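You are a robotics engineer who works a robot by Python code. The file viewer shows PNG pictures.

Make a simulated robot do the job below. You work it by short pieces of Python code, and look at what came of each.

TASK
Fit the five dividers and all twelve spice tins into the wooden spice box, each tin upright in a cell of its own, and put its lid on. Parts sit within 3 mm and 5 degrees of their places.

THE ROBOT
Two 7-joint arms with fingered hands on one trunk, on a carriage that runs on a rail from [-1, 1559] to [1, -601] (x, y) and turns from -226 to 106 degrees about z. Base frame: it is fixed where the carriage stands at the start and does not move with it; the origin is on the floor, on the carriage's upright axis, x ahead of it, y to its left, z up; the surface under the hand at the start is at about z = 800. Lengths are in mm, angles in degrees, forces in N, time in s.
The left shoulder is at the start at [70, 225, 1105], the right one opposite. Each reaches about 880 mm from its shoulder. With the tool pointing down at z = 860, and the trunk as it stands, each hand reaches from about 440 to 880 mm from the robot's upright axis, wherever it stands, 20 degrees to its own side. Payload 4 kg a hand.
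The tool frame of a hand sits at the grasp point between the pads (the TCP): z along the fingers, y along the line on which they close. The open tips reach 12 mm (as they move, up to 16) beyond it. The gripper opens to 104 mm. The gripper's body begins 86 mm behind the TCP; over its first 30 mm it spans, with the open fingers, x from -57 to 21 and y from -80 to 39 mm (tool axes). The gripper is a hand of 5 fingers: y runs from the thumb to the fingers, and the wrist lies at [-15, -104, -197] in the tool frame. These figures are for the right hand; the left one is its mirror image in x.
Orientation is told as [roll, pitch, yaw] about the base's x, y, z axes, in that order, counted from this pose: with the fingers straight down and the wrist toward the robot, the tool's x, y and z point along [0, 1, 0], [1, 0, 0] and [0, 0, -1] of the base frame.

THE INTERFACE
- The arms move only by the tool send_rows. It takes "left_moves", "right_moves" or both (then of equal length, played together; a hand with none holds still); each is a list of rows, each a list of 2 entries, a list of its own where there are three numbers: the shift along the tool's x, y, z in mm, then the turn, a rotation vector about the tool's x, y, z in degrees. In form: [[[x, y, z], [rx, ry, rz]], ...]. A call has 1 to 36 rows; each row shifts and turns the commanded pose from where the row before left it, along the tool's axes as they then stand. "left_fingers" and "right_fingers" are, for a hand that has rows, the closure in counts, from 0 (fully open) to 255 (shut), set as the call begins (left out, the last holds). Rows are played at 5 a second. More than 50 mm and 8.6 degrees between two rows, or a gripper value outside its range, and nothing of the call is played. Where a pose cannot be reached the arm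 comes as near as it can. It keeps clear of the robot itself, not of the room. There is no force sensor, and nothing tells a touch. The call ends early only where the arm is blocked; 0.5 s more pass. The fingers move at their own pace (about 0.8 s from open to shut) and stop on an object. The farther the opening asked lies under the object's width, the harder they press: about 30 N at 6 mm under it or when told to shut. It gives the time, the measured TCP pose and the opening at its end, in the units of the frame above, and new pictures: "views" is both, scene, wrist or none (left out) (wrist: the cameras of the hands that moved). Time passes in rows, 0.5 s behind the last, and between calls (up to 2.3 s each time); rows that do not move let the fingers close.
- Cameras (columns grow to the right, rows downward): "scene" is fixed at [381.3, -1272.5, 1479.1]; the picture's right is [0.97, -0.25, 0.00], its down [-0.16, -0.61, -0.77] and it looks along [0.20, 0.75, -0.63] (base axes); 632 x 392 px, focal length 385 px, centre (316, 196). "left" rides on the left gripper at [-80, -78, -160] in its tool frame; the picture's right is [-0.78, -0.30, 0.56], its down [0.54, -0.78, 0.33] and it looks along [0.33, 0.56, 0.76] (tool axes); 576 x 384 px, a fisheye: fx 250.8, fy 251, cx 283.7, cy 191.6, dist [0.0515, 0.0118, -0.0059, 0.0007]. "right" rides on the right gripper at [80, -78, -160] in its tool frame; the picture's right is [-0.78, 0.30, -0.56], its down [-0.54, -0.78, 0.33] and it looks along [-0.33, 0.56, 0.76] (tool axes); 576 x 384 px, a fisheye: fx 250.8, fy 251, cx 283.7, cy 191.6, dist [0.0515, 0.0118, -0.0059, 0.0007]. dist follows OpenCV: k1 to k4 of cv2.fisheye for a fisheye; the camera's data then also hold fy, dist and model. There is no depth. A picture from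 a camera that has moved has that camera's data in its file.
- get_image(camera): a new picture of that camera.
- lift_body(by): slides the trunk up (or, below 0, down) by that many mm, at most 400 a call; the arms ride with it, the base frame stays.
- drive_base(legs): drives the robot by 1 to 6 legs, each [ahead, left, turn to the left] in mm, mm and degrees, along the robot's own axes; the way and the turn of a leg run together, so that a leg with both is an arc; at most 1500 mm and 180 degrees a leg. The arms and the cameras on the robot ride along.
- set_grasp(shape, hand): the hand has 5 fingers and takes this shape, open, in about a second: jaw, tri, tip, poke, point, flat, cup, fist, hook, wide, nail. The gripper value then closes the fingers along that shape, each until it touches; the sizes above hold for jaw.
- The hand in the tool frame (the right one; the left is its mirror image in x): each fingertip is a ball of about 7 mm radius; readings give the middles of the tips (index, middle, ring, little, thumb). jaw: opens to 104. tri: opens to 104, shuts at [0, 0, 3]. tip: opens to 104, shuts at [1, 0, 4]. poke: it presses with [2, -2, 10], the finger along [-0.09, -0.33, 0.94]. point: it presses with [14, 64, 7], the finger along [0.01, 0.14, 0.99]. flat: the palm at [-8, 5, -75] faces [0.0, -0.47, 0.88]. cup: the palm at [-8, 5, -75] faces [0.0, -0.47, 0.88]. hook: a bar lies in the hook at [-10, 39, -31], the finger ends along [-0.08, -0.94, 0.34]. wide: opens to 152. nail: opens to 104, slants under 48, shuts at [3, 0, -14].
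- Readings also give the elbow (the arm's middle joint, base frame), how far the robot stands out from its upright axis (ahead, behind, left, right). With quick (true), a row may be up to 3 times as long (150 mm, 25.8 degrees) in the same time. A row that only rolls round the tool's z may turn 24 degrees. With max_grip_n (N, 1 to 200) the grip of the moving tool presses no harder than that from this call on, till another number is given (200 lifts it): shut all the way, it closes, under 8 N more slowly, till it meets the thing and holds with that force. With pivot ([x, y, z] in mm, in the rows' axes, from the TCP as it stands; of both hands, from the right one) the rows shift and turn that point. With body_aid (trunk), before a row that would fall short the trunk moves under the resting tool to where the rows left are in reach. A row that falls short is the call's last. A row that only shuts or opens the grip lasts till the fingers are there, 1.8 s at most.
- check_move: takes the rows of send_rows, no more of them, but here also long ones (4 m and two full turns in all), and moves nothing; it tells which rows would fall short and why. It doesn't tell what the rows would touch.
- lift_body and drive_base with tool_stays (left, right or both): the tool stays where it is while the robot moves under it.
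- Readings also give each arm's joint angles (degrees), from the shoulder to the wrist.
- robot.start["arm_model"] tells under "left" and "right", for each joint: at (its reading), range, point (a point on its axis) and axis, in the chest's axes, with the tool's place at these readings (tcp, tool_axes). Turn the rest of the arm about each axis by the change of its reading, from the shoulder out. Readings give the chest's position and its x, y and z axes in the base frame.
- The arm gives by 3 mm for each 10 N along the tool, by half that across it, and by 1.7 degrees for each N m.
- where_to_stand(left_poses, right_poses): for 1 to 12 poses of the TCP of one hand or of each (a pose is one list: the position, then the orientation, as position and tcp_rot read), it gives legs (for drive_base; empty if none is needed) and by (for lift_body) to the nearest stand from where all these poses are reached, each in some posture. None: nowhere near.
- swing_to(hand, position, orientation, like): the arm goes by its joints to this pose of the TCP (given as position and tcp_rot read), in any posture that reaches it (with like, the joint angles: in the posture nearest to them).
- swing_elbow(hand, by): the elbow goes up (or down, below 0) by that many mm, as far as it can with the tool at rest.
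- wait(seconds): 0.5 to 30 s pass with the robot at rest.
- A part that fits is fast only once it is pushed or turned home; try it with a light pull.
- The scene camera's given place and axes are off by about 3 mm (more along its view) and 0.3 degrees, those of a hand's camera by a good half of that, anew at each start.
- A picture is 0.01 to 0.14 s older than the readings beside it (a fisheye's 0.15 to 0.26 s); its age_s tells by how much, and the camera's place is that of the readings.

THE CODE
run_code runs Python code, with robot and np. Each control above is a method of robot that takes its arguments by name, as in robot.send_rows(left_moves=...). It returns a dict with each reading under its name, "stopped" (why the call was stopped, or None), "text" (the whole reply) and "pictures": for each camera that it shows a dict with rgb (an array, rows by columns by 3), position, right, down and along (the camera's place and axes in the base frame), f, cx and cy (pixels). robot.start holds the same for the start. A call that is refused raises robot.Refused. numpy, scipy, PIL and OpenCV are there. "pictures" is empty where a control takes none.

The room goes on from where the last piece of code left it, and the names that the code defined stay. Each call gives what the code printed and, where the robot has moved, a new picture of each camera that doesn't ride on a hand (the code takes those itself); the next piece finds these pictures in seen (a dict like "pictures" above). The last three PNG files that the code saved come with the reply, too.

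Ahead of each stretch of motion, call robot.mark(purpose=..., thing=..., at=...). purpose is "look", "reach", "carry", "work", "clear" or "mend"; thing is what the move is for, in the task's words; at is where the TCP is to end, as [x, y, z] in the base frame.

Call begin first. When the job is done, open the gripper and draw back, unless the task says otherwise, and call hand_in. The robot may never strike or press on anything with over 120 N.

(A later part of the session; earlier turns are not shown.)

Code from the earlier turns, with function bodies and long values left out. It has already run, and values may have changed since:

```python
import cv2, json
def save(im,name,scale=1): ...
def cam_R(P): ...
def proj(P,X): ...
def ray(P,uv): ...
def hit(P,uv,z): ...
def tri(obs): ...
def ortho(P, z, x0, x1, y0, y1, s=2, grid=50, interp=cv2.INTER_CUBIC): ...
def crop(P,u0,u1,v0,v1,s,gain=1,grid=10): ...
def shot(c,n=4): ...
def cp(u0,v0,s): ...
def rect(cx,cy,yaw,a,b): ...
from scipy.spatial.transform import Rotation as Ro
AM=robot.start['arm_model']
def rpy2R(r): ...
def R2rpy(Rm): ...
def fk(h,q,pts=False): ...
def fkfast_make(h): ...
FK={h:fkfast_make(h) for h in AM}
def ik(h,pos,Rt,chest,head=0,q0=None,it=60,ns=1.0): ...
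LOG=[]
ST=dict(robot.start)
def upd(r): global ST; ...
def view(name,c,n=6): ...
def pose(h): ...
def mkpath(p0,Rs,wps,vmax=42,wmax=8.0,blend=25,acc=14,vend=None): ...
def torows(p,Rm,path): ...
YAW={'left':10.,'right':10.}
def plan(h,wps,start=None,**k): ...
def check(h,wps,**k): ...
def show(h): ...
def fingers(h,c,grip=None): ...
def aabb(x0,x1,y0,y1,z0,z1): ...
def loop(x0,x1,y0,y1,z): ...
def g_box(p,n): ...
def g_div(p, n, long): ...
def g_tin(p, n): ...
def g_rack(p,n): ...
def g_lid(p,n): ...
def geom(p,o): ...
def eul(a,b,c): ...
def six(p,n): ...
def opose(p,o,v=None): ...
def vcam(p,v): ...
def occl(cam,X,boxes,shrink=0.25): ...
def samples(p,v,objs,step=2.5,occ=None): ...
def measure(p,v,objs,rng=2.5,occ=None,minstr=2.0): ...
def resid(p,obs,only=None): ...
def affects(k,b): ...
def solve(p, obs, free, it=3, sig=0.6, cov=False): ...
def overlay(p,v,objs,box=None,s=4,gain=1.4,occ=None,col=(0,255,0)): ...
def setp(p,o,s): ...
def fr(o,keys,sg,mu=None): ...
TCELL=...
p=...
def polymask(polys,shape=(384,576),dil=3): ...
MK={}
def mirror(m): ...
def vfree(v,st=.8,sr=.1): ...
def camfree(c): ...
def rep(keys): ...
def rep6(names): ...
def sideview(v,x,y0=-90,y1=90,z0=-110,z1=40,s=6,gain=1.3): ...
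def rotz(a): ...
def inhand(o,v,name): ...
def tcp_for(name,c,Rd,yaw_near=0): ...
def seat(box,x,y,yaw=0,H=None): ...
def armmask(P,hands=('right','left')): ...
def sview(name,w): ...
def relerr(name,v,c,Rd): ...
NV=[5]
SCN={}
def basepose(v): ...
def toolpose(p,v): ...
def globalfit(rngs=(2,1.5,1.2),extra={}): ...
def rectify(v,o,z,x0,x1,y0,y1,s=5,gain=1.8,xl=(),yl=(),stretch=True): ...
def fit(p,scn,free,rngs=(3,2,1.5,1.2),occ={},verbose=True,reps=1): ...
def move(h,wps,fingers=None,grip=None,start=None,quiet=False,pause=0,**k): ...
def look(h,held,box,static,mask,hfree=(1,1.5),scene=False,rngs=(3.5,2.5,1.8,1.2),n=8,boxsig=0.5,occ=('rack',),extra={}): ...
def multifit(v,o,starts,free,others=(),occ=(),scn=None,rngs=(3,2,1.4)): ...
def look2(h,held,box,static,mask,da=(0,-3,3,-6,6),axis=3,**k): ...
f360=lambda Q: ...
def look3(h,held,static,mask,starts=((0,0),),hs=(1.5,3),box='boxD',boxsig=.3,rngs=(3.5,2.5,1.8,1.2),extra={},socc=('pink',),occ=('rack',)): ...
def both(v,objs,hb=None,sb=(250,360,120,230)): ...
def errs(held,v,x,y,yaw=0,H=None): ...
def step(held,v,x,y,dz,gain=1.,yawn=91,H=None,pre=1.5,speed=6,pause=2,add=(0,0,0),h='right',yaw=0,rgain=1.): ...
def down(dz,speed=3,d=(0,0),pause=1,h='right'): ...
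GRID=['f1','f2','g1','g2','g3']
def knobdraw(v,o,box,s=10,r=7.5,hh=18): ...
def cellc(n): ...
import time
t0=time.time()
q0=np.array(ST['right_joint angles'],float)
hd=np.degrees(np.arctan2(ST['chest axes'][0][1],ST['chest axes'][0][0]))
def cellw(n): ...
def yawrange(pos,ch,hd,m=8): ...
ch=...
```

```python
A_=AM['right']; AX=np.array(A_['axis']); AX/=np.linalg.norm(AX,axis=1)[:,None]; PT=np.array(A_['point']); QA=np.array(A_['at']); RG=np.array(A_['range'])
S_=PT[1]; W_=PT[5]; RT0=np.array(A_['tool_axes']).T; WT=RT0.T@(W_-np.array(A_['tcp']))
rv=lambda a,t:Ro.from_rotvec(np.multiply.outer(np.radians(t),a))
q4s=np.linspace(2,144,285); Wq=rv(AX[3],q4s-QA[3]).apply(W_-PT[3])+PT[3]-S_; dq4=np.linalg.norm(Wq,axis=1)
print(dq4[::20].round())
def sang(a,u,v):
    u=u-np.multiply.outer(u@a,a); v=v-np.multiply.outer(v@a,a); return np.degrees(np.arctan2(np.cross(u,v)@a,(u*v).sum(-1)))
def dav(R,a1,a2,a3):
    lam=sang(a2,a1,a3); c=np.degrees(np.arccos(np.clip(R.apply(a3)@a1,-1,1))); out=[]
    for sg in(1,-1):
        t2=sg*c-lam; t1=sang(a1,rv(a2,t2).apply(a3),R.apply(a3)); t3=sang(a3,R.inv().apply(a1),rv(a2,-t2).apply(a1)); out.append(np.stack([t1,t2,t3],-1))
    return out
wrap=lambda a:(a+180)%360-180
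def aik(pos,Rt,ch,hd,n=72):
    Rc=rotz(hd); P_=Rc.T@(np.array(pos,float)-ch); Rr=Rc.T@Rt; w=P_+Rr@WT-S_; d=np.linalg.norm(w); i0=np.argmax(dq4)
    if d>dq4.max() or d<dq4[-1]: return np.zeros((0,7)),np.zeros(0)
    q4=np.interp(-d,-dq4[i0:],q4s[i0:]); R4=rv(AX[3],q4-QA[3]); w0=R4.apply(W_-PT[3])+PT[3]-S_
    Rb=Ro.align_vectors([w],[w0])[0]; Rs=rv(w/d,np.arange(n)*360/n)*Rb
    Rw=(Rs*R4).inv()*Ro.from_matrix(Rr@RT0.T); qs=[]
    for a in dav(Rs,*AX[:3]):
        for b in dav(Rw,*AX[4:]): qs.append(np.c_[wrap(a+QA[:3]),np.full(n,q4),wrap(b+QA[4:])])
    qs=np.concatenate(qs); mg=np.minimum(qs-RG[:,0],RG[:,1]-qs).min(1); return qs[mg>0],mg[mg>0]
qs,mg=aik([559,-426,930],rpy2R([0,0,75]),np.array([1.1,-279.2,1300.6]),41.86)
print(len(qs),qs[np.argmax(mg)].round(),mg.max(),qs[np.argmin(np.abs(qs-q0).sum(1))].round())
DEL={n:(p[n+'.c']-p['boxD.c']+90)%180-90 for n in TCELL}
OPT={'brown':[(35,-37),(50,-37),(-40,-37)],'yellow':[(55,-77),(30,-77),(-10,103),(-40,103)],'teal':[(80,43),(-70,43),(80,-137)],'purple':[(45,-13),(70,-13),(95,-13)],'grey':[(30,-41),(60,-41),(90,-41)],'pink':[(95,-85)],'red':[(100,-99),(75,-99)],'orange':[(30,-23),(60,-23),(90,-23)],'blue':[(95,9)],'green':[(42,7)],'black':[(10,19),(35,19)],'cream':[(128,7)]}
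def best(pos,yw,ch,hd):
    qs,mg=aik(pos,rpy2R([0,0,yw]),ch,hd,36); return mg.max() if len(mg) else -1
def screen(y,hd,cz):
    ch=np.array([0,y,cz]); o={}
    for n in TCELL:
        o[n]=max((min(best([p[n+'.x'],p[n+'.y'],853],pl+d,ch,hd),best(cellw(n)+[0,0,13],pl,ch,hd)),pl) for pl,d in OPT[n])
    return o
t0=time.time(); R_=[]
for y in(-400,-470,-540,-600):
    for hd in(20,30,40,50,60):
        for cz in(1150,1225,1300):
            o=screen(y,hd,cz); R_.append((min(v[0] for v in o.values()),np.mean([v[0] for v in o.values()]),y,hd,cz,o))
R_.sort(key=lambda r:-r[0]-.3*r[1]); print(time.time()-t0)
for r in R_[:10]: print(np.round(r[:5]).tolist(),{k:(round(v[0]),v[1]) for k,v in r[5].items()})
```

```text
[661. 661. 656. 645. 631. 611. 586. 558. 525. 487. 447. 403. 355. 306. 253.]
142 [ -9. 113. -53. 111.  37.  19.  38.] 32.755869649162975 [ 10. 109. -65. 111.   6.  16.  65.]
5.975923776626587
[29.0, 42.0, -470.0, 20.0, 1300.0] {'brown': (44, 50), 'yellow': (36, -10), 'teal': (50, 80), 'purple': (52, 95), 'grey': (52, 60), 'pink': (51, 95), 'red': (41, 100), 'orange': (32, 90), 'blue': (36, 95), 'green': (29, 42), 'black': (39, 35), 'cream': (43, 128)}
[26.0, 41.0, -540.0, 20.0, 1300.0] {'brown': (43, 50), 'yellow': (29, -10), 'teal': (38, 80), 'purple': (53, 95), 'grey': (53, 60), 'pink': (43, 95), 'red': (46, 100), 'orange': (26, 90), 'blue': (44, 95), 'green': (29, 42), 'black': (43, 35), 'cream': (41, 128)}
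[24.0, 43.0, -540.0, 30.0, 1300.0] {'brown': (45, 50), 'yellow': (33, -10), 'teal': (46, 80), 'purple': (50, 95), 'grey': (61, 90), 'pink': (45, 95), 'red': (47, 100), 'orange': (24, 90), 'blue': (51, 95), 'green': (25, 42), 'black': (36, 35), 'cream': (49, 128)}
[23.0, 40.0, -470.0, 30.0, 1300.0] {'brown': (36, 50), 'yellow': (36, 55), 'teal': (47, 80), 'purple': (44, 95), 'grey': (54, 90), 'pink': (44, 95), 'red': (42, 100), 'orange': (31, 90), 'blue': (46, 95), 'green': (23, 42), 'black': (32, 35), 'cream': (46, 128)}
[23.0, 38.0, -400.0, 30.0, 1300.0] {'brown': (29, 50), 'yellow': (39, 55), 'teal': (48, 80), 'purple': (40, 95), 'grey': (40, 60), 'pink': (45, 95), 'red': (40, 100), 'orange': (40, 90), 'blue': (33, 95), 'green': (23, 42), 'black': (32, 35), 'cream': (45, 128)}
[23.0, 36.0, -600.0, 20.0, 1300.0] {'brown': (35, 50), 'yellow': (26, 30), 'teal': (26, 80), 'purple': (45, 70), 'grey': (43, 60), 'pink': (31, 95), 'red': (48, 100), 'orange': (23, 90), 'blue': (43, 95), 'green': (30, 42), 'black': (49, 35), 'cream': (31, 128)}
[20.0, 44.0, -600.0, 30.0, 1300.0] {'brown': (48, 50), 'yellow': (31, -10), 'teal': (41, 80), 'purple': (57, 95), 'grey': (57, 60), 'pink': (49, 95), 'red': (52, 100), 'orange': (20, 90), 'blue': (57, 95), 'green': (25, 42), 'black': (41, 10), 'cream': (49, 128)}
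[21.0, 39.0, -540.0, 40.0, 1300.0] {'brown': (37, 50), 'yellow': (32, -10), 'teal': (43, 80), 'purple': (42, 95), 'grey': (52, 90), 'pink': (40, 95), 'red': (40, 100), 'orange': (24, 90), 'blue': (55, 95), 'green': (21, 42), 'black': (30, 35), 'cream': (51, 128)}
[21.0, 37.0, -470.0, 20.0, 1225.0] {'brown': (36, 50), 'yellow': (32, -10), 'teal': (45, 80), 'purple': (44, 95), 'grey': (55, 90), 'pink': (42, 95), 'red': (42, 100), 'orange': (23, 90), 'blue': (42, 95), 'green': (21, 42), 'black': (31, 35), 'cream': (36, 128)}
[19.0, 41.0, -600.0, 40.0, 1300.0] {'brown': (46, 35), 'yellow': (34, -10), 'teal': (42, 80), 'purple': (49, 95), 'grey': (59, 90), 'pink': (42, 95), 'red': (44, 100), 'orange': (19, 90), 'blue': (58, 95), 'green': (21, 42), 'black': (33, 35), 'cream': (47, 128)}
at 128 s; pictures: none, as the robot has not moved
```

```python
R_=[]
for y in(-380,-430,-480,-530):
    for hd in(5,12,20,28):
        for cz in(1300,1345,1390):
            o=screen(y,hd,cz); R_.append((min(v[0] for v in o.values()),np.mean([v[0] for v in o.values()]),y,hd,cz,o))
R_.sort(key=lambda r:-r[0]-.3*r[1])
for r in R_[:8]: print(np.round(r[:5]).tolist(),{k:(round(v[0]),v[1]) for k,v in r[5].items()})
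y,hd,cz,o=R_[0][2:]; ch=np.array([0,y,cz])
def fam(pos,yw,ch,hd):
    qs,mg=aik(pos,rpy2R([0,0,yw]),ch,hd,72); k=(np.abs(qs[:,4])<95)&(qs[:,2]<60)
    return (qs[k][np.argmax(mg[k])].round().astype(int).tolist(),round(mg[k].max())) if k.any() else None
for n in TCELL:
    pl=o[n][1]; d=dict(OPT[n])[pl]
    print(n,pl+d,fam([p[n+'.x'],p[n+'.y'],853],pl+d,ch,hd),pl,fam(cellw(n)+[0,0,13],pl,ch,hd))
for yw in(-6,84): print('lid',yw,fam([788,-410,835],yw,ch,hd),fam([564,-418,900],yw+7,ch,hd))
```

```text
[32.0, 45.0, -530.0, 28.0, 1345.0] {'brown': (48, 35), 'yellow': (37, -10), 'teal': (50, 80), 'purple': (57, 95), 'grey': (57, 60), 'pink': (53, 95), 'red': (46, 100), 'orange': (32, 90), 'blue': (42, 95), 'green': (33, 42), 'black': (43, 35), 'cream': (46, 128)}
[31.0, 43.0, -480.0, 28.0, 1345.0] {'brown': (45, 50), 'yellow': (36, 30), 'teal': (49, 80), 'purple': (52, 95), 'grey': (52, 60), 'pink': (52, 95), 'red': (42, 75), 'orange': (33, 90), 'blue': (36, 95), 'green': (31, 42), 'black': (40, 35), 'cream': (48, 128)}
[31.0, 39.0, -530.0, 20.0, 1345.0] {'brown': (34, 35), 'yellow': (36, 55), 'teal': (36, 80), 'purple': (54, 70), 'grey': (51, 60), 'pink': (40, 95), 'red': (35, 75), 'orange': (33, 90), 'blue': (31, 95), 'green': (36, 42), 'black': (48, 35), 'cream': (31, 128)}
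[30.0, 42.0, -480.0, 20.0, 1300.0] {'brown': (45, 50), 'yellow': (36, -10), 'teal': (49, 80), 'purple': (53, 95), 'grey': (53, 60), 'pink': (51, 95), 'red': (42, 100), 'orange': (31, 90), 'blue': (38, 95), 'green': (30, 42), 'black': (39, 35), 'cream': (44, 128)}
[28.0, 40.0, -430.0, 20.0, 1300.0] {'brown': (39, 50), 'yellow': (41, 55), 'teal': (43, 80), 'purple': (49, 95), 'grey': (49, 60), 'pink': (50, 95), 'red': (39, 75), 'orange': (36, 90), 'blue': (28, 95), 'green': (28, 42), 'black': (38, 35), 'cream': (41, 128)}
[27.0, 42.0, -530.0, 28.0, 1390.0] {'brown': (35, 35), 'yellow': (37, 30), 'teal': (45, 80), 'purple': (60, 95), 'grey': (59, 60), 'pink': (45, 95), 'red': (34, 75), 'orange': (39, 90), 'blue': (27, 95), 'green': (40, 42), 'black': (50, 35), 'cream': (34, 128)}
[27.0, 42.0, -530.0, 20.0, 1300.0] {'brown': (44, 35), 'yellow': (30, -10), 'teal': (40, 80), 'purple': (55, 95), 'grey': (54, 60), 'pink': (45, 95), 'red': (46, 100), 'orange': (27, 90), 'blue': (43, 95), 'green': (30, 42), 'black': (42, 35), 'cream': (43, 128)}
[25.0, 43.0, -530.0, 28.0, 1300.0] {'brown': (45, 50), 'yellow': (34, -10), 'teal': (47, 80), 'purple': (51, 95), 'grey': (62, 90), 'pink': (46, 95), 'red': (47, 100), 'orange': (25, 90), 'blue': (50, 95), 'green': (26, 42), 'black': (36, 35), 'cream': (48, 128)}
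brown -2 ([44, 39, -53, 50, 32, -44, 50], 48) 35 ([54, 29, -92, 93, 18, -61, 78], 51)
yellow 93 ([-20, 87, -39, 73, -17, 50, 47], 46) -10 ([66, 15, -105, 75, 35, -78, 117], 37)
teal -57 ([-42, 8, 32, 121, -8, -72, 70], 23) 80 ([61, 27, -90, 59, 93, -32, -30], 50)
purple 82 ([15, 77, -55, 73, -40, 43, 80], 70) 95 ([48, 40, -78, 87, 76, -39, -29], 57)
grey 19 ([29, 73, -65, 72, 72, -16, 18], 70) 60 ([49, 39, -79, 87, 42, -38, 27], 57)
pink 10 ([28, 54, -55, 91, 20, -52, 67], 53) 95 ([62, 32, -92, 57, -66, 39, 118], 54)
red 1 ([33, 48, -35, 48, 47, -37, 22], 46) 100 ([42, 47, -71, 90, 83, -42, -44], 54)
orange 67 ([-34, 19, 32, 112, 64, -72, -65], 32) 90 ([43, 45, -68, 81, 84, -42, -41], 63)
blue 104 ([60, 56, -101, 44, -31, 62, 65], 42) 95 ([45, 37, -59, 64, 91, -53, -61], 60)
green 49 ([-18, 60, -19, 111, 37, -34, 15], 33) 42 ([28, 56, -68, 110, 17, -47, 57], 34)
black 54 ([2, 80, -47, 68, -23, 32, 85], 66) 35 ([33, 53, -67, 101, 22, -47, 57], 43)
cream 135 ([49, 74, -93, 82, -53, 60, 56], 54) 128 ([66, 37, -101, 48, -46, 64, 72], 46)
lid -6 None ([68, 34, -105, 98, 29, -76, 111], 39)
lid 84 None ([52, 45, -77, 85, 85, -41, -34], 59)
at 128 s; pictures: none, as the robot has not moved
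```

```python
SEQ=[('orange',90,-23),('purple',95,-13),('blue',95,9),('cream',128,7),('teal',80,43),('green',42,7),('black',35,19),('grey',60,-41),('pink',95,-85),('red',100,-99),('brown',35,-37),('yellow',55,-77)]
def simseq(y,hd,cz,seq=SEQ,verbose=False,ns=1.):
    ch=np.array([0,y,cz]); q=q0.copy(); a,b,_,_=FK['right'](q); cur=np.r_[rotz(hd)@a+ch,75-41.9+hd]; out=[]
    for n,pl,d in seq:
        g=np.array([p[n+'.x'],p[n+'.y'],853]); c=cellw(n)+[0,0,13]; m=99; E=0; rec=[]
        for w in [np.r_[g[:2],930,pl+d],np.r_[g,pl+d],np.r_[g[:2],950,pl+d],np.r_[c[:2],950,pl],np.r_[c,pl],np.r_[c[:2],920,pl]]:
            k=int(max(np.linalg.norm((w-cur)[:3])/40,abs(w[3]-cur[3])/8,1))
            for j in range(1,k+1):
                x=cur+(w-cur)*j/k; q,e,mg,el=ik('right',x[:3],rpy2R([0,0,x[3]]),ch,hd,q,11,ns); m=min(m,mg); E=max(E,e)
            cur=w; rec.append(q.round().astype(int).tolist())
        out.append((n,round(m),round(E)))
        if verbose: print(n,rec[1],rec[4],round(m),round(E))
    return out
for st in[(-480,24,1300),(-480,28,1320),(-510,28,1320),(-530,28,1345),(-450,28,1300)]:
    print(st,simseq(*st),'lid',round(best([788,-410,835],-6,np.array([0,st[0],st[2]]),st[1])))
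simseq(-490,28,1310,verbose=True)
```

```text
(-480, 24, 1300) [('orange', 0, 163), ('purple', 0, 179), ('blue', 0, 215), ('cream', 0, 207), ('teal', 0, 255), ('green', 0, 126), ('black', 0, 111), ('grey', 0, 186), ('pink', 0, 229), ('red', 0, 225), ('brown', 0, 244), ('yellow', 0, 134)] lid 35
(-480, 28, 1320) [('orange', 0, 183), ('purple', 0, 204), ('blue', 0, 228), ('cream', 0, 209), ('teal', 0, 255), ('green', 0, 126), ('black', 0, 127), ('grey', 0, 187), ('pink', 0, 226), ('red', 0, 247), ('brown', 0, 242), ('yellow', 0, 131)] lid 38
(-510, 28, 1320) [('orange', 0, 190), ('purple', 0, 212), ('blue', 0, 222), ('cream', 0, 221), ('teal', 0, 275), ('green', 0, 146), ('black', 0, 136), ('grey', 0, 208), ('pink', 0, 247), ('red', 0, 249), ('brown', 0, 268), ('yellow', 0, 160)] lid 30
(-530, 28, 1345) [('orange', 0, 232), ('purple', 0, 267), ('blue', 0, 257), ('cream', 0, 263), ('teal', 0, 324), ('green', 0, 201), ('black', 0, 183), ('grey', 0, 257), ('pink', 0, 294), ('red', 0, 295), ('brown', 0, 317), ('yellow', 0, 212)] lid -1
(-450, 28, 1300) [('orange', 0, 137), ('purple', 0, 158), ('blue', 0, 206), ('cream', 0, 174), ('teal', 0, 207), ('green', 0, 85), ('black', 0, 86), ('grey', 0, 153), ('pink', 0, 178), ('red', 0, 209), ('brown', 0, 204), ('yellow', 0, 71)] lid 48
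orange [43, 99, -107, 114, 22, 8, 32] [-66, 140, 26, 94, 24, 11, 60] 0 169
purple [-66, 106, 8, 74, 9, 43, 50] [-66, 145, 32, 102, 5, 1, 79] 0 189
blue [-66, 129, 6, 58, 23, 60, 40] [-66, 147, 19, 79, 31, 27, 57] 0 210
cream [-66, 116, 6, 85, -14, 51, 31] [-66, 147, 13, 67, 16, 54, 43] 0 199
teal [-11, 99, -62, 86, -17, 53, 20] [-66, 147, 33, 82, 10, 6, 92] 0 247
green [-66, 101, 12, 118, -15, -19, 97] [-66, 141, 13, 119, -11, -41, 136] 0 115
black [6, 87, -56, 66, -11, 37, 78] [-66, 141, 16, 110, -4, -35, 136] 0 115
grey [-66, 104, 17, 79, 20, 2, 90] [-66, 147, 28, 101, -1, -19, 118] 0 179
pink [-66, 136, 14, 100, 11, -33, 139] [-66, 147, 26, 77, 22, 23, 68] 0 219
red [-66, 126, 15, 62, 55, -2, 92] [-66, 141, 25, 102, 28, 9, 49] 0 225
brown [-66, 143, 13, 68, 48, -14, 118] [-66, 147, 34, 112, 19, -50, 130] 0 237
yellow [17, 101, -88, 110, -10, -37, 145] [43, 37, -66, 92, 37, -50, 29] 0 126
at 128 s; pictures: none, as the robot has not moved
```

```python
last=None
for L in LOG:
    if 'right_joint angles' in L:
        q=np.array(L['right_joint angles'])
        if last is None or np.abs(q-last).max()>6:
            print(L['t'],np.round(L['right_position']).tolist(),round(L['right_tcp_rot'][2]),q.round().astype(int).tolist(),np.round(L['right_elbow']).tolist(),L['robot x, y, heading'][1:],L['chest position'][2]); last=q
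```

```text
2.9 [372.0, -503.0, 1337.0] 0 [48, 118, -22, 107, 114, -73, 5] [-32.0, -527.0, 1413.0] [-3.4, -0.1] 1297.9
8.7 [556.0, -461.0, 945.0] 2 [27, 79, -49, 113, 41, -49, 56] [212.0, -674.0, 1233.0] [-150.5, 10.2] 1298.3
11.6 [718.0, -136.0, 885.0] -13 [53, 10, -58, 58, 14, -72, 67] [386.0, -356.0, 1106.0] [-150.5, 10.2] 1298.7
17.9 [539.0, -428.0, 913.0] 1 [23, 73, -49, 116, 31, -54, 63] [217.0, -665.0, 1199.0] [-150.5, 10.2] 1298.4
22.3 [537.0, -425.0, 851.0] 2 [20, 68, -53, 108, 24, -46, 65] [221.0, -653.0, 1172.0] [-150.5, 10.2] 1298.8
26.6 [539.0, -427.0, 855.0] 3 [21, 66, -53, 110, 18, -56, 64] [227.0, -647.0, 1158.0] [-150.5, 10.2] 1298.5
30.5 [536.0, -428.0, 857.0] 3 [19, 63, -54, 112, 4, -62, 68] [223.0, -638.0, 1143.0] [-150.5, 10.2] 1298.5
36.2 [545.0, -416.0, 937.0] -8 [25, 69, -46, 118, 29, -67, 70] [230.0, -655.0, 1184.0] [-150.5, 10.2] 1298.1
40.3 [591.0, -104.0, 869.0] -13 [33, 33, -50, 95, 9, -98, 95] [446.0, -413.0, 1060.0] [-281.1, 41.6] 1299.9
49.8 [602.0, -423.0, 911.0] -179 [34, 74, -52, 78, 104, -99, -141] [470.0, -597.0, 1220.0] [-281.1, 41.6] 1301.4
50.9 [603.0, -424.0, 890.0] -176 [35, 70, -54, 72, 101, -103, -145] [474.0, -578.0, 1198.0] [-281.1, 41.6] 1301.4
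55.8 [606.0, -423.0, 854.0] -178 [34, 65, -54, 64, 100, -102, -148] [476.0, -559.0, 1177.0] [-281.1, 41.6] 1301.4
74.2 [676.0, -130.0, 872.0] -13 [39, 38, -51, 84, 15, -87, 90] [473.0, -425.0, 1090.0] [-281.1, 41.6] 1297.6
81.2 [568.0, -365.0, 911.0] 91 [29, 96, -72, 104, 149, -27, -93] [428.0, -653.0, 1321.0] [-281.1, 41.6] 1300.0
85.3 [565.0, -365.0, 860.0] 91 [27, 90, -74, 98, 152, -26, -98] [443.0, -644.0, 1284.0] [-281.1, 41.6] 1300.0
93.8 [544.0, -99.0, 870.0] -13 [34, 33, -56, 101, 10, -103, 102] [446.0, -411.0, 1062.0] [-281.1, 41.6] 1298.9
100.6 [571.0, -482.0, 911.0] 91 [16, 104, -74, 94, 0, 40, 54] [417.0, -657.0, 1362.0] [-281.1, 41.6] 1300.0
104.7 [569.0, -483.0, 860.0] 89 [17, 98, -78, 90, 4, 36, 49] [426.0, -656.0, 1326.0] [-281.1, 41.6] 1300.0
112.2 [630.0, -114.0, 872.0] 167 [58, 28, -55, 35, -90, 98, 56] [496.0, -326.0, 1146.0] [-281.1, 41.6] 1299.7
113.4 [632.0, -115.0, 844.0] 167 [60, 22, -57, 20, -92, 97, 47] [488.0, -290.0, 1148.0] [-281.1, 41.6] 1299.7
118.4 [569.0, -403.0, 911.0] 90 [4, 102, -56, 102, -9, 29, 68] [432.0, -645.0, 1353.0] [-281.1, 41.6] 1299.7
121.4 [566.0, -403.0, 862.0] 89 [3, 94, -56, 97, -10, 27, 66] [439.0, -645.0, 1305.0] [-281.1, 41.6] 1299.7
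127.9 [559.0, -426.0, 931.0] 75 [10, 109, -66, 111, 9, 16, 62] [415.0, -649.0, 1393.0] [-281.1, 41.6] 1300.6
at 128 s; pictures: none, as the robot has not moved
```

```python
def ik2(pos,Rt,chest,head,q0,it=6,kb=.12):
    Rc=rotz(head); p_=Rc.T@(np.array(pos)-chest); Rr=Rc.T@Rt; mid=RG.mean(1); half=(RG[:,1]-RG[:,0])/2; q=np.array(q0,float)
    for k in range(it):
        a,b,ax,pt=FK['right'](q); e=np.r_[p_-a,cv2.Rodrigues(Rr@b.T)[0].ravel()*300]; J=np.r_[np.cross(ax,a-pt).T,ax.T*300]
        dq=J.T@np.linalg.solve(J@J.T+100*np.eye(6),e)
        if k<it-3:
            g=-.3*((q-mid)/half)**7; g[0]+=-kb*np.radians(q[0]-35); g[2]+=-kb*np.radians(q[2]+55)
            dq+=(np.eye(7)-np.linalg.pinv(J)@J)@g
        dq=np.degrees(dq); dq*=min(1,15/max(np.abs(dq).max(),1e-9)); q=np.clip(q+dq,RG[:,0],RG[:,1])
    a,b,ax,pt=FK['right'](q); err=np.linalg.norm(np.r_[p_-a,cv2.Rodrigues(Rr@b.T)[0].ravel()*300])
    return q,err,np.min(np.minimum(q-RG[:,0],RG[:,1]-q)),Rc@pt[3]+chest
def simseq(y,hd,cz,seq=SEQ,verbose=False,kb=.2):
    ch=np.array([0,y,cz]); q=q0.copy(); a,b,_,_=FK['right'](q); cur=np.r_[rotz(hd)@a+ch,75-41.9+hd]; out=[]
    for n,pl,d in seq:
        g=np.array([p[n+'.x'],p[n+'.y'],853]); c=cellw(n)+[0,0,13]; m=99; E=0; rec=[]; dm=0
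        for w in [np.r_[g[:2],930,pl+d],np.r_[g,pl+d],np.r_[g[:2],950,pl+d],np.r_[c[:2],950,pl],np.r_[c,pl],np.r_[c[:2],920,pl]]:
            k=int(max(np.linalg.norm((w-cur)[:3])/40,abs(w[3]-cur[3])/8,1))
            for j in range(1,k+1):
                x=cur+(w-cur)*j/k; qq=q; q,e,mg,el=ik2(x[:3],rpy2R([0,0,x[3]]),ch,hd,q,7,kb); m=min(m,mg); E=max(E,e); dm=max(dm,np.abs(q-qq).max())
            cur=w; rec.append(q.round().astype(int).tolist())
        out.append((n[:3],round(m),round(E),round(dm)))
        if verbose: print(n,rec[1],rec[4],round(m),round(E),round(dm))
    return out
for st in[(-480,20,1300),(-480,28,1300),(-510,28,1320),(-530,28,1345),(-450,28,1300),(-530,35,1300)]:
    print(st,simseq(*st))
_=simseq(-490,28,1300,verbose=True)
```

```text
(-480, 20, 1300) [('ora', 0, 170, 24), ('pur', 0, 194, 12), ('blu', 0, 231, 8), ('cre', 0, 235, 10), ('tea', 0, 119, 30), ('gre', 0, 10, 14), ('bla', 0, 114, 30), ('gre', 0, 46, 14), ('pin', 0, 79, 13), ('red', 0, 42, 13), ('bro', 0, 145, 13), ('yel', 0, 148, 14)]
(-480, 28, 1300) [('ora', 0, 117, 20), ('pur', 1, 0, 20), ('blu', 27, 0, 12), ('cre', 29, 0, 9), ('tea', 14, 0, 12), ('gre', 0, 24, 16), ('bla', 0, 0, 12), ('gre', 2, 0, 14), ('pin', 0, 66, 13), ('red', 0, 62, 16), ('bro', 0, 147, 16), ('yel', 0, 147, 15)]
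(-510, 28, 1320) [('ora', 0, 162, 33), ('pur', 0, 212, 22), ('blu', 0, 221, 8), ('cre', 0, 219, 14), ('tea', 0, 97, 26), ('gre', 0, 8, 13), ('bla', 0, 7, 13), ('gre', 2, 0, 14), ('pin', 0, 89, 13), ('red', 0, 41, 14), ('bro', 0, 164, 13), ('yel', 0, 166, 15)]
(-530, 28, 1345) [('ora', 0, 213, 74), ('pur', 0, 238, 15), ('blu', 0, 256, 13), ('cre', 0, 262, 9), ('tea', 0, 144, 30), ('gre', 0, 6, 12), ('bla', 0, 20, 15), ('gre', 0, 0, 14), ('pin', 0, 104, 13), ('red', 0, 35, 14), ('bro', 0, 173, 14), ('yel', 0, 178, 14)]
(-450, 28, 1300) [('ora', 0, 107, 18), ('pur', 4, 0, 27), ('blu', 30, 0, 12), ('cre', 28, 0, 9), ('tea', 15, 0, 12), ('gre', 0, 334, 41), ('bla', 2, 0, 21), ('gre', 3, 0, 15), ('pin', 0, 41, 13), ('red', 0, 87, 19), ('bro', 0, 127, 19), ('yel', 0, 124, 14)]
(-530, 35, 1300) [('ora', 0, 97, 30), ('pur', 3, 0, 19), ('blu', 20, 0, 10), ('cre', 34, 0, 10), ('tea', 9, 0, 16), ('gre', 0, 14, 13), ('bla', 0, 13, 12), ('gre', 1, 0, 14), ('pin', 0, 92, 13), ('red', 0, 85, 22), ('bro', 0, 177, 18), ('yel', 0, 178, 15)]
orange [36, 100, -100, 115, 23, 8, 31] [-66, 147, 16, 93, 54, 17, 37] 0 121 20
purple [-7, 82, -29, 74, -40, 49, 80] [32, 43, -52, 97, -110, 55, 148] 0 0 29
blue [40, 60, -53, 50, -63, 75, 75] [42, 44, -53, 74, -90, 58, 123] 26 0 11
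cream [26, 81, -63, 85, -57, 69, 57] [47, 43, -54, 60, -80, 81, 83] 29 0 9
teal [16, 99, -84, 87, -25, 55, 26] [42, 29, -47, 72, -115, 56, 149] 14 0 12
green [-22, 21, 23, 117, -133, 70, 148] [-9, 8, 8, 119, -160, 76, 163] 0 18 14
black [-16, 50, 31, 68, -94, 70, 109] [0, 9, 8, 110, -163, 75, 169] 0 0 12
grey [-2, 44, 20, 75, -127, 55, 161] [15, 20, -17, 97, -148, 69, 167] 2 0 14
pink [8, 6, 21, 99, -164, 71, 172] [43, 35, -50, 70, -98, 60, 126] 0 74 13
red [26, 36, 12, 53, -153, 54, 172] [33, 53, -56, 99, -98, 51, 136] 0 55 16
brown [31, 18, 16, 62, -164, 58, 172] [3, -7, -11, 109, -164, 74, 172] 0 153 16
yellow [-9, 2, 66, 111, -162, 73, 167] [18, 11, -17, 93, -159, 70, 171] 0 154 15
at 128 s; pictures: none, as the robot has not moved
```

```python
robot.mark(purpose='reach',thing='spice tins (stand in reach of them and the box)',at=[502,-776,930])
dy=-490+281.1; h_=np.radians((41.6+26)/2)
r=upd(robot.drive_base(legs=[[dy*np.sin(h_)*1.003,dy*np.cos(h_)*1.003,-15.6]]))
YAW['right']=ST['right_tcp_rot'][2]; show('right'); show('left'); print(ST['robot x, y, heading'],ST['right_elbow'])
P=shot('right',6); save(P['rgb'],'a.png',2)
P=shot('left',6); save(P['rgb'],'b.png',2)
```

```text
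t 130.2 right [499.0, -778.0, 929.9] [0.1, -0.5, 59.5] open 12.2 q [9.5, 109.4, -65.2, 111.1, 8.4, 16.2, 62.2] chest [0.8, -485.7, 1299.5]
t 130.2 left [572.5, -233.0, 1265.8] [0.0, 0.0, 26.2] open 103.4 q [77.5, -3.8, -39.1, 79.4, 23.6, -112.8, 43.1] chest [0.8, -485.7, 1299.5]
[1.8, -484.6, 26.4] [302.9, -952.1, 1396.4]
at 130 s; pictures: scene, a.png, b.png
```

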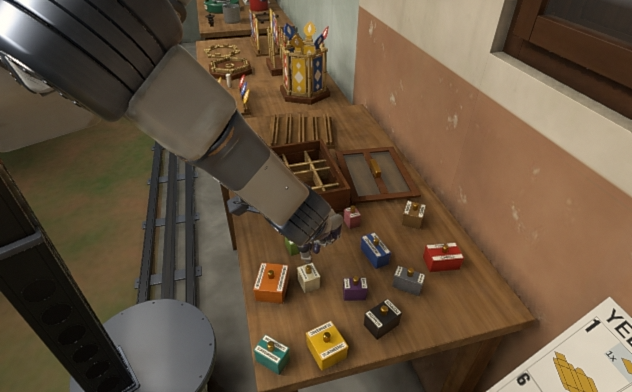

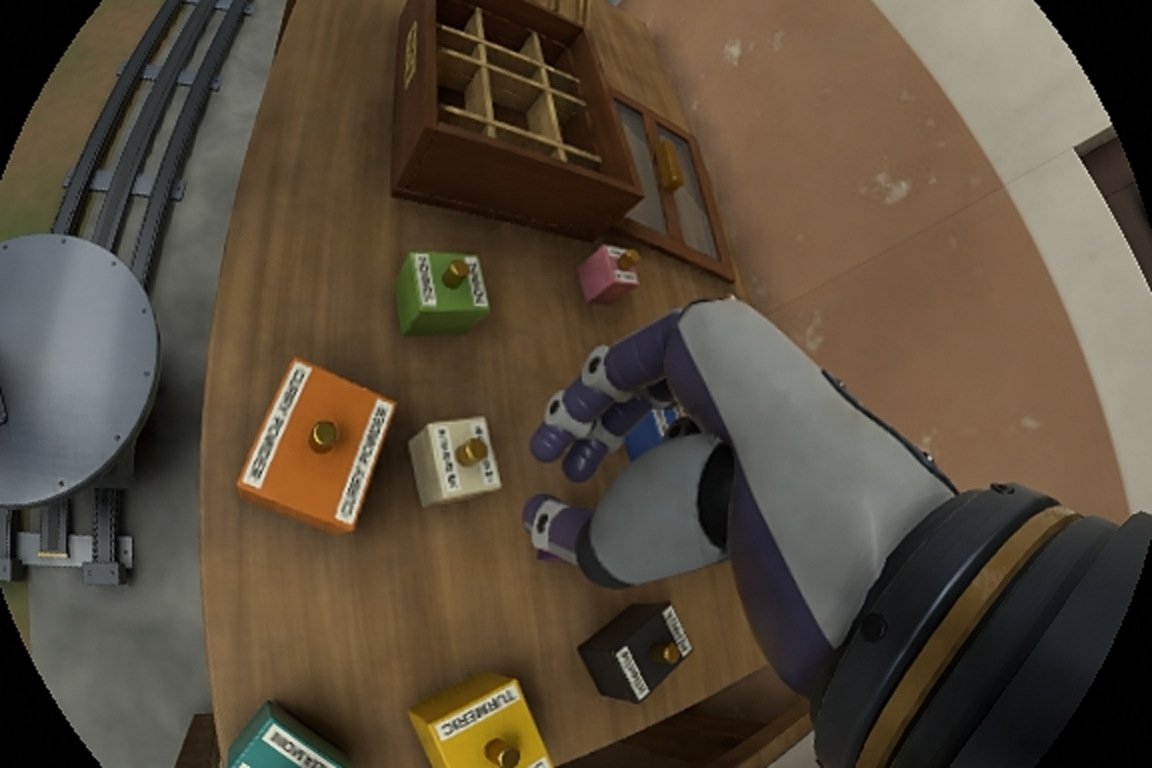

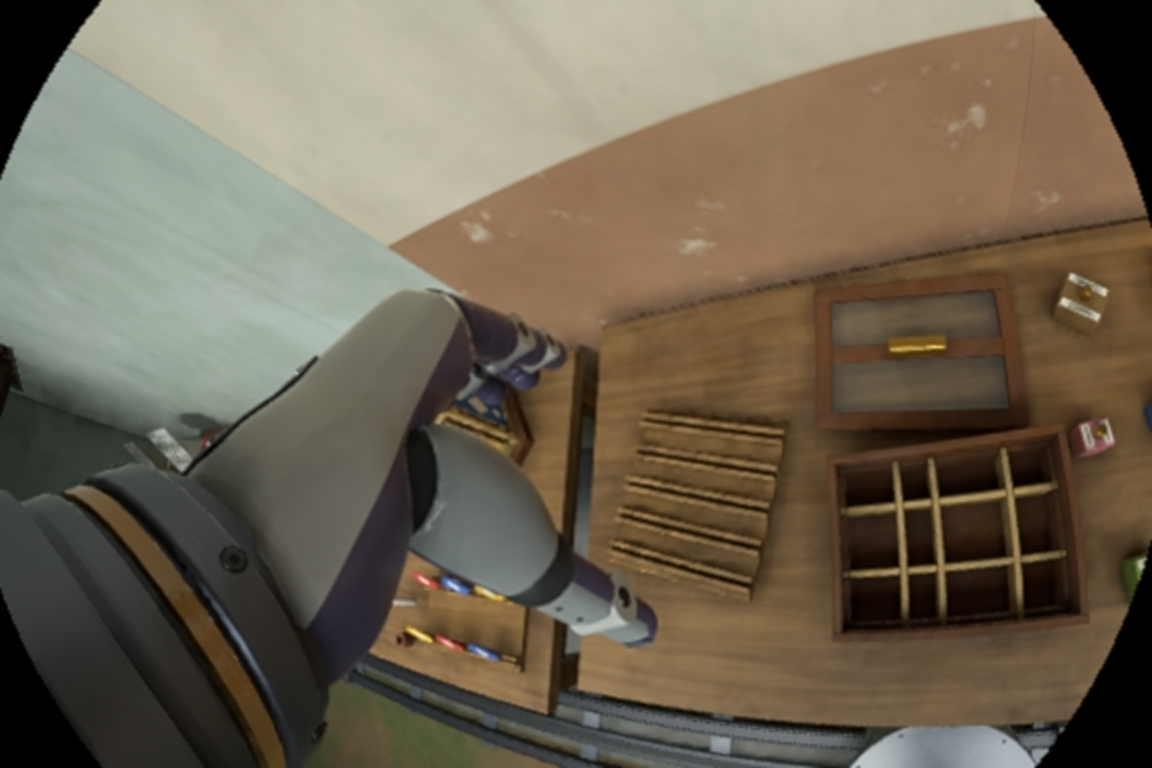

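```python
NV[0]+=1; v='r%d'%NV[0]; P=view(v,'right',10); P['mask']=MK['r_15']; basepose(v); s='s%d'%NV[0]; sview(s,v)
l='l%d'%NV[0]; Pl=view(l,'left',10); Pl['mask']=mirror(MK['r_open']); basepose(l)
TINS=list(TCELL)
vis=['green','orange','cream','pink','black','yellow','teal']
scn={v:['boxD','lid']+GRID+vis,s:['orange','cream','purple','teal','yellow','black','grey','red','blue','brown','lid'],l:['boxD','lid','brown','pink']+GRID}
free={**vfree(v,1.5,.15),**vfree(l,2,.2)}
for n in TINS: free.update({**fr(n,'xy',2),n+'.c':(None,2)})
free.update({**fr('lid','xy',2),'lid.c':(None,1)})
obs,sd=fit(p,scn,free,rngs=(3.5,2.5,1.8,1.2),reps=2); SCN[v]=scn
rep6([v,l,'lid']+TINS)
save(overlay(p,v,vis+['boxD','lid'],(100,380,90,384),4,1.3),'a.png')
save(np.concatenate([crop(P,110,260,160,280,7,1.3)],1),'b.png')
save(overlay(p,l,['boxD','lid','brown','pink']+GRID,(390,576,120,330),5,1.3),'c.png')
print(g_tin(p,'orange'))
```

```text
median res 0.23 px, n=3574, score 1974 
r54 [-0.67, -3.39, -0.28, 0.05, 0.03, -0.14] 0
l54 [0.75, -1.78, -0.21, -0.04, 0.16, 0.08] 0
lid [788.42, -409.07, 0.0, 0.0, 0.0, -6.12] 0
brown [809.24, -622.27, 0.0, 0.0, 0.0, -35.94] 0
yellow [495.79, -909.27, 0.0, 0.0, 0.0, 103.9] 0
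teal [396.26, -901.39, 0.0, 0.0, 0.0, 44.55] 0
purple [587.16, -803.9, 0.0, 0.0, 0.0, -12.05] 0
grey [704.53, -812.1, 0.0, 0.0, 0.0, -39.63] 0
pink [654.29, -592.34, 0.0, 0.0, 0.0, 96.3] 0
red [809.44, -770.59, 0.0, 0.0, 0.0, 82.65] 0
orange [422.71, -743.23, 0.0, 0.0, 0.0, -21.7] 0
blue [668.9, -711.62, 0.0, 0.0, 0.0, 10.13] 0
green [501.24, -638.95, 0.0, 0.0, 0.0, 7.55] 0
black [615.98, -884.2, 0.0, 0.0, 0.0, 20.69] 0
cream [501.21, -750.2, 0.0, 0.0, 0.0, 8.97] 0
(array([[[-29.3, -35.3,   0. ],
        [ 29.3, -35.3,   0. ]],

       [[ 29.3, -35.3,   0. ],
        [ 29.3,  35.3,   0. ]],

       [[ 29.3,  35.3,   0. ],
        [-29.3,  35.3,   0. ]],

       [[-29.3,  35.3,   0. ],
        [-29.3, -35.3,   0. ]],

       [[-29.3, -35.3, -38.7],
        [ 29.3, -35.3, -38.7]],

       [[ 29.3, -35.3, -38.7],
        [ 29.3,  35.3, -38.7]],

       [[ 29.3,  35.3, -38.7],
        [-29.3,  35.3, -38.7]],

       [[-29.3,  35.3, -38.7],
        [-29.3, -35.3, -38.7]],

       [[-29.3, -35.3,   0. ],
        [-29.3, -35.3, -38.7]],

       [[-29.3,  35.3,   0. ],
        [-29.3,  35.3, -38.7]],

       [[ 29.3, -35.3,   0. ],
        [ 29.3, -35.3, -38.7]],

       [[ 29.3,  35.3,   0. ],
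        [ 29.3,  35.3, -38.7]]]), array([[-29.3, -35.3, -38.7,  29.3,  35.3,   0. ],
       [ -6. ,  -6. ,   0. ,   6. ,   6. ,  16.5]]))
at 130 s; pictures: a.png, b.png, c.png
```

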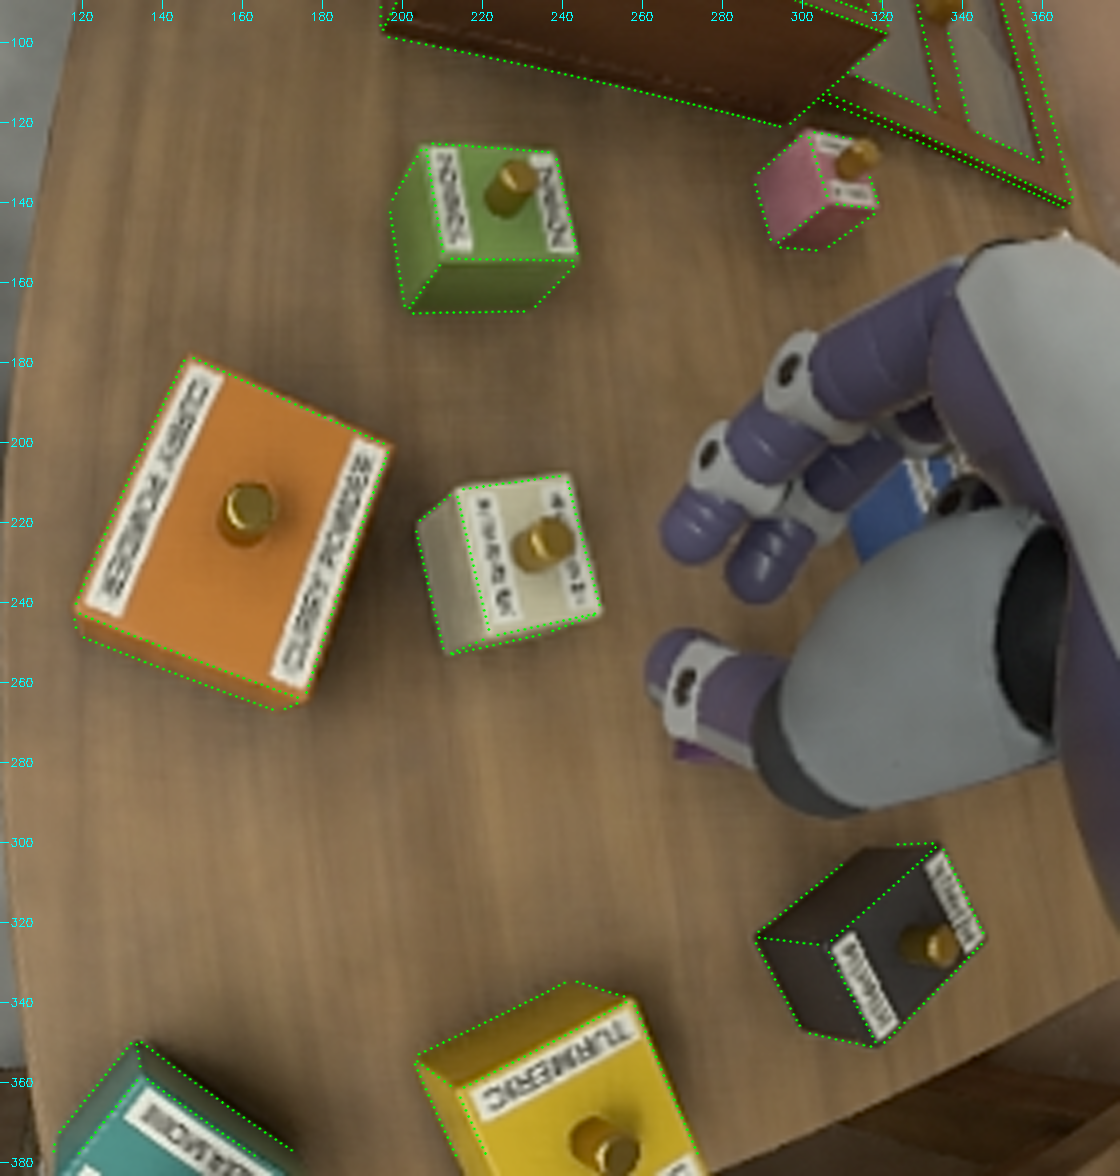

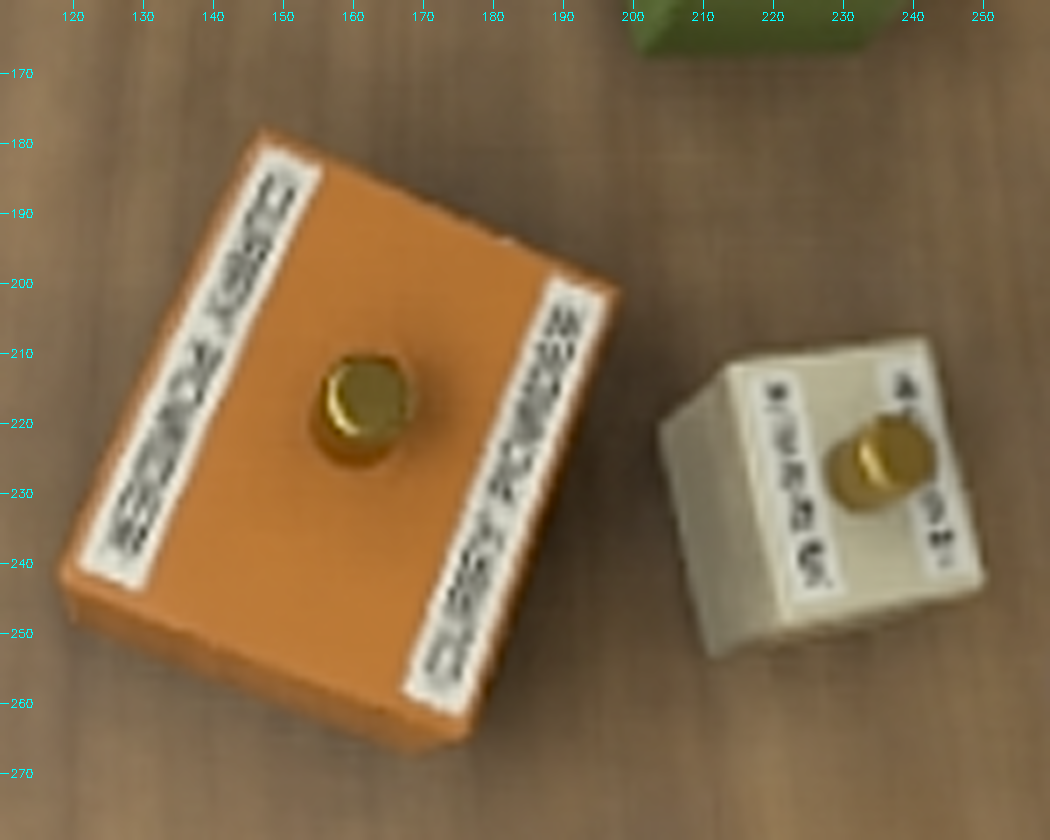

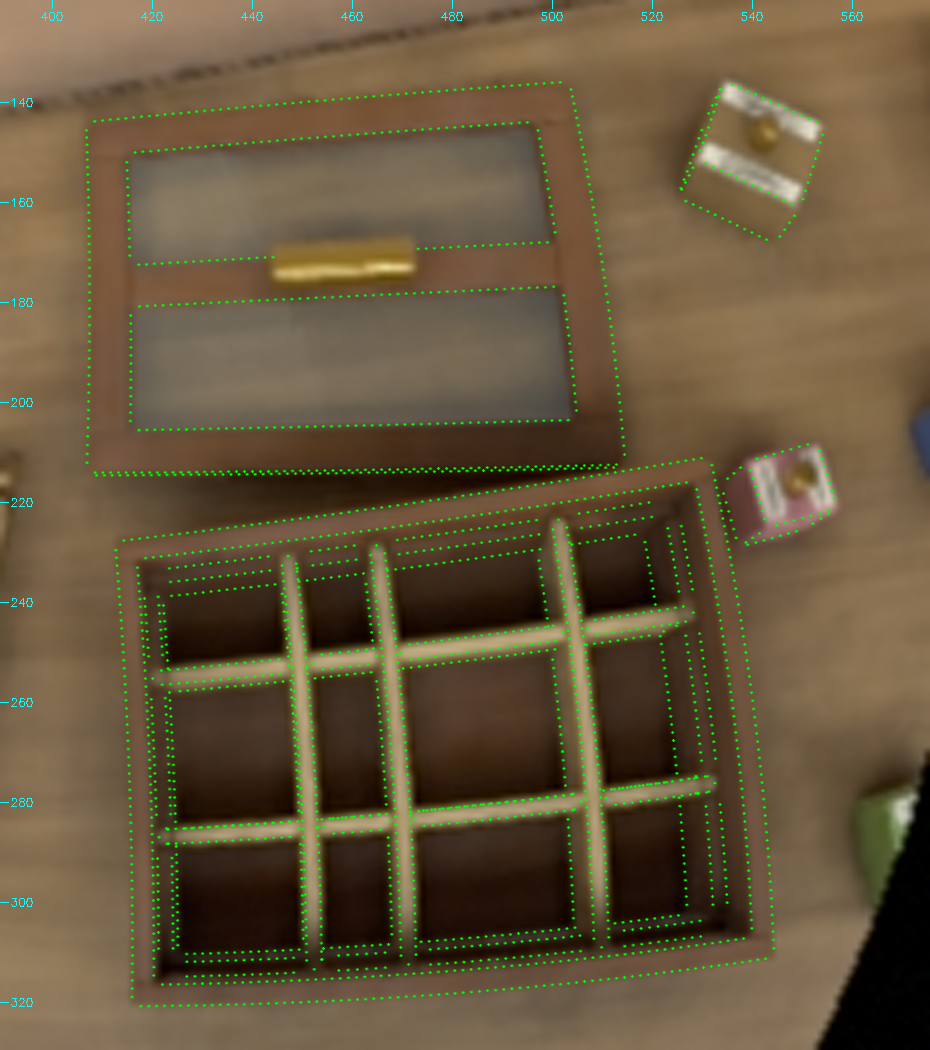

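```python
ims=[]
for n in ['orange','cream','green','black']:
    c,r=TCELL[n]; a,b=p['tr%d'%r]/2,p['tc%d'%c]/2
    ims.append(rectify(v,n,0,-36,36,-40,40,s=7,gain=1.2,xl=(a,-a),yl=(b,-b),stretch=False))
save(np.concatenate([np.concatenate(ims[:2],1),np.concatenate(ims[2:],1)],0),'a.png')
ims=[knobdraw(v,n,bx,12,6,16.5) for n,bx in[('orange',(142,182,198,238)),('cream',(215,255,205,245)),('green',(207,247,118,158)),('black',(312,352,305,345))]]
save(np.concatenate([np.concatenate(ims[:2],1),np.concatenate(ims[2:],1)],0),'b.png')
```

```text
at 130 s; pictures: a.png, b.png
```

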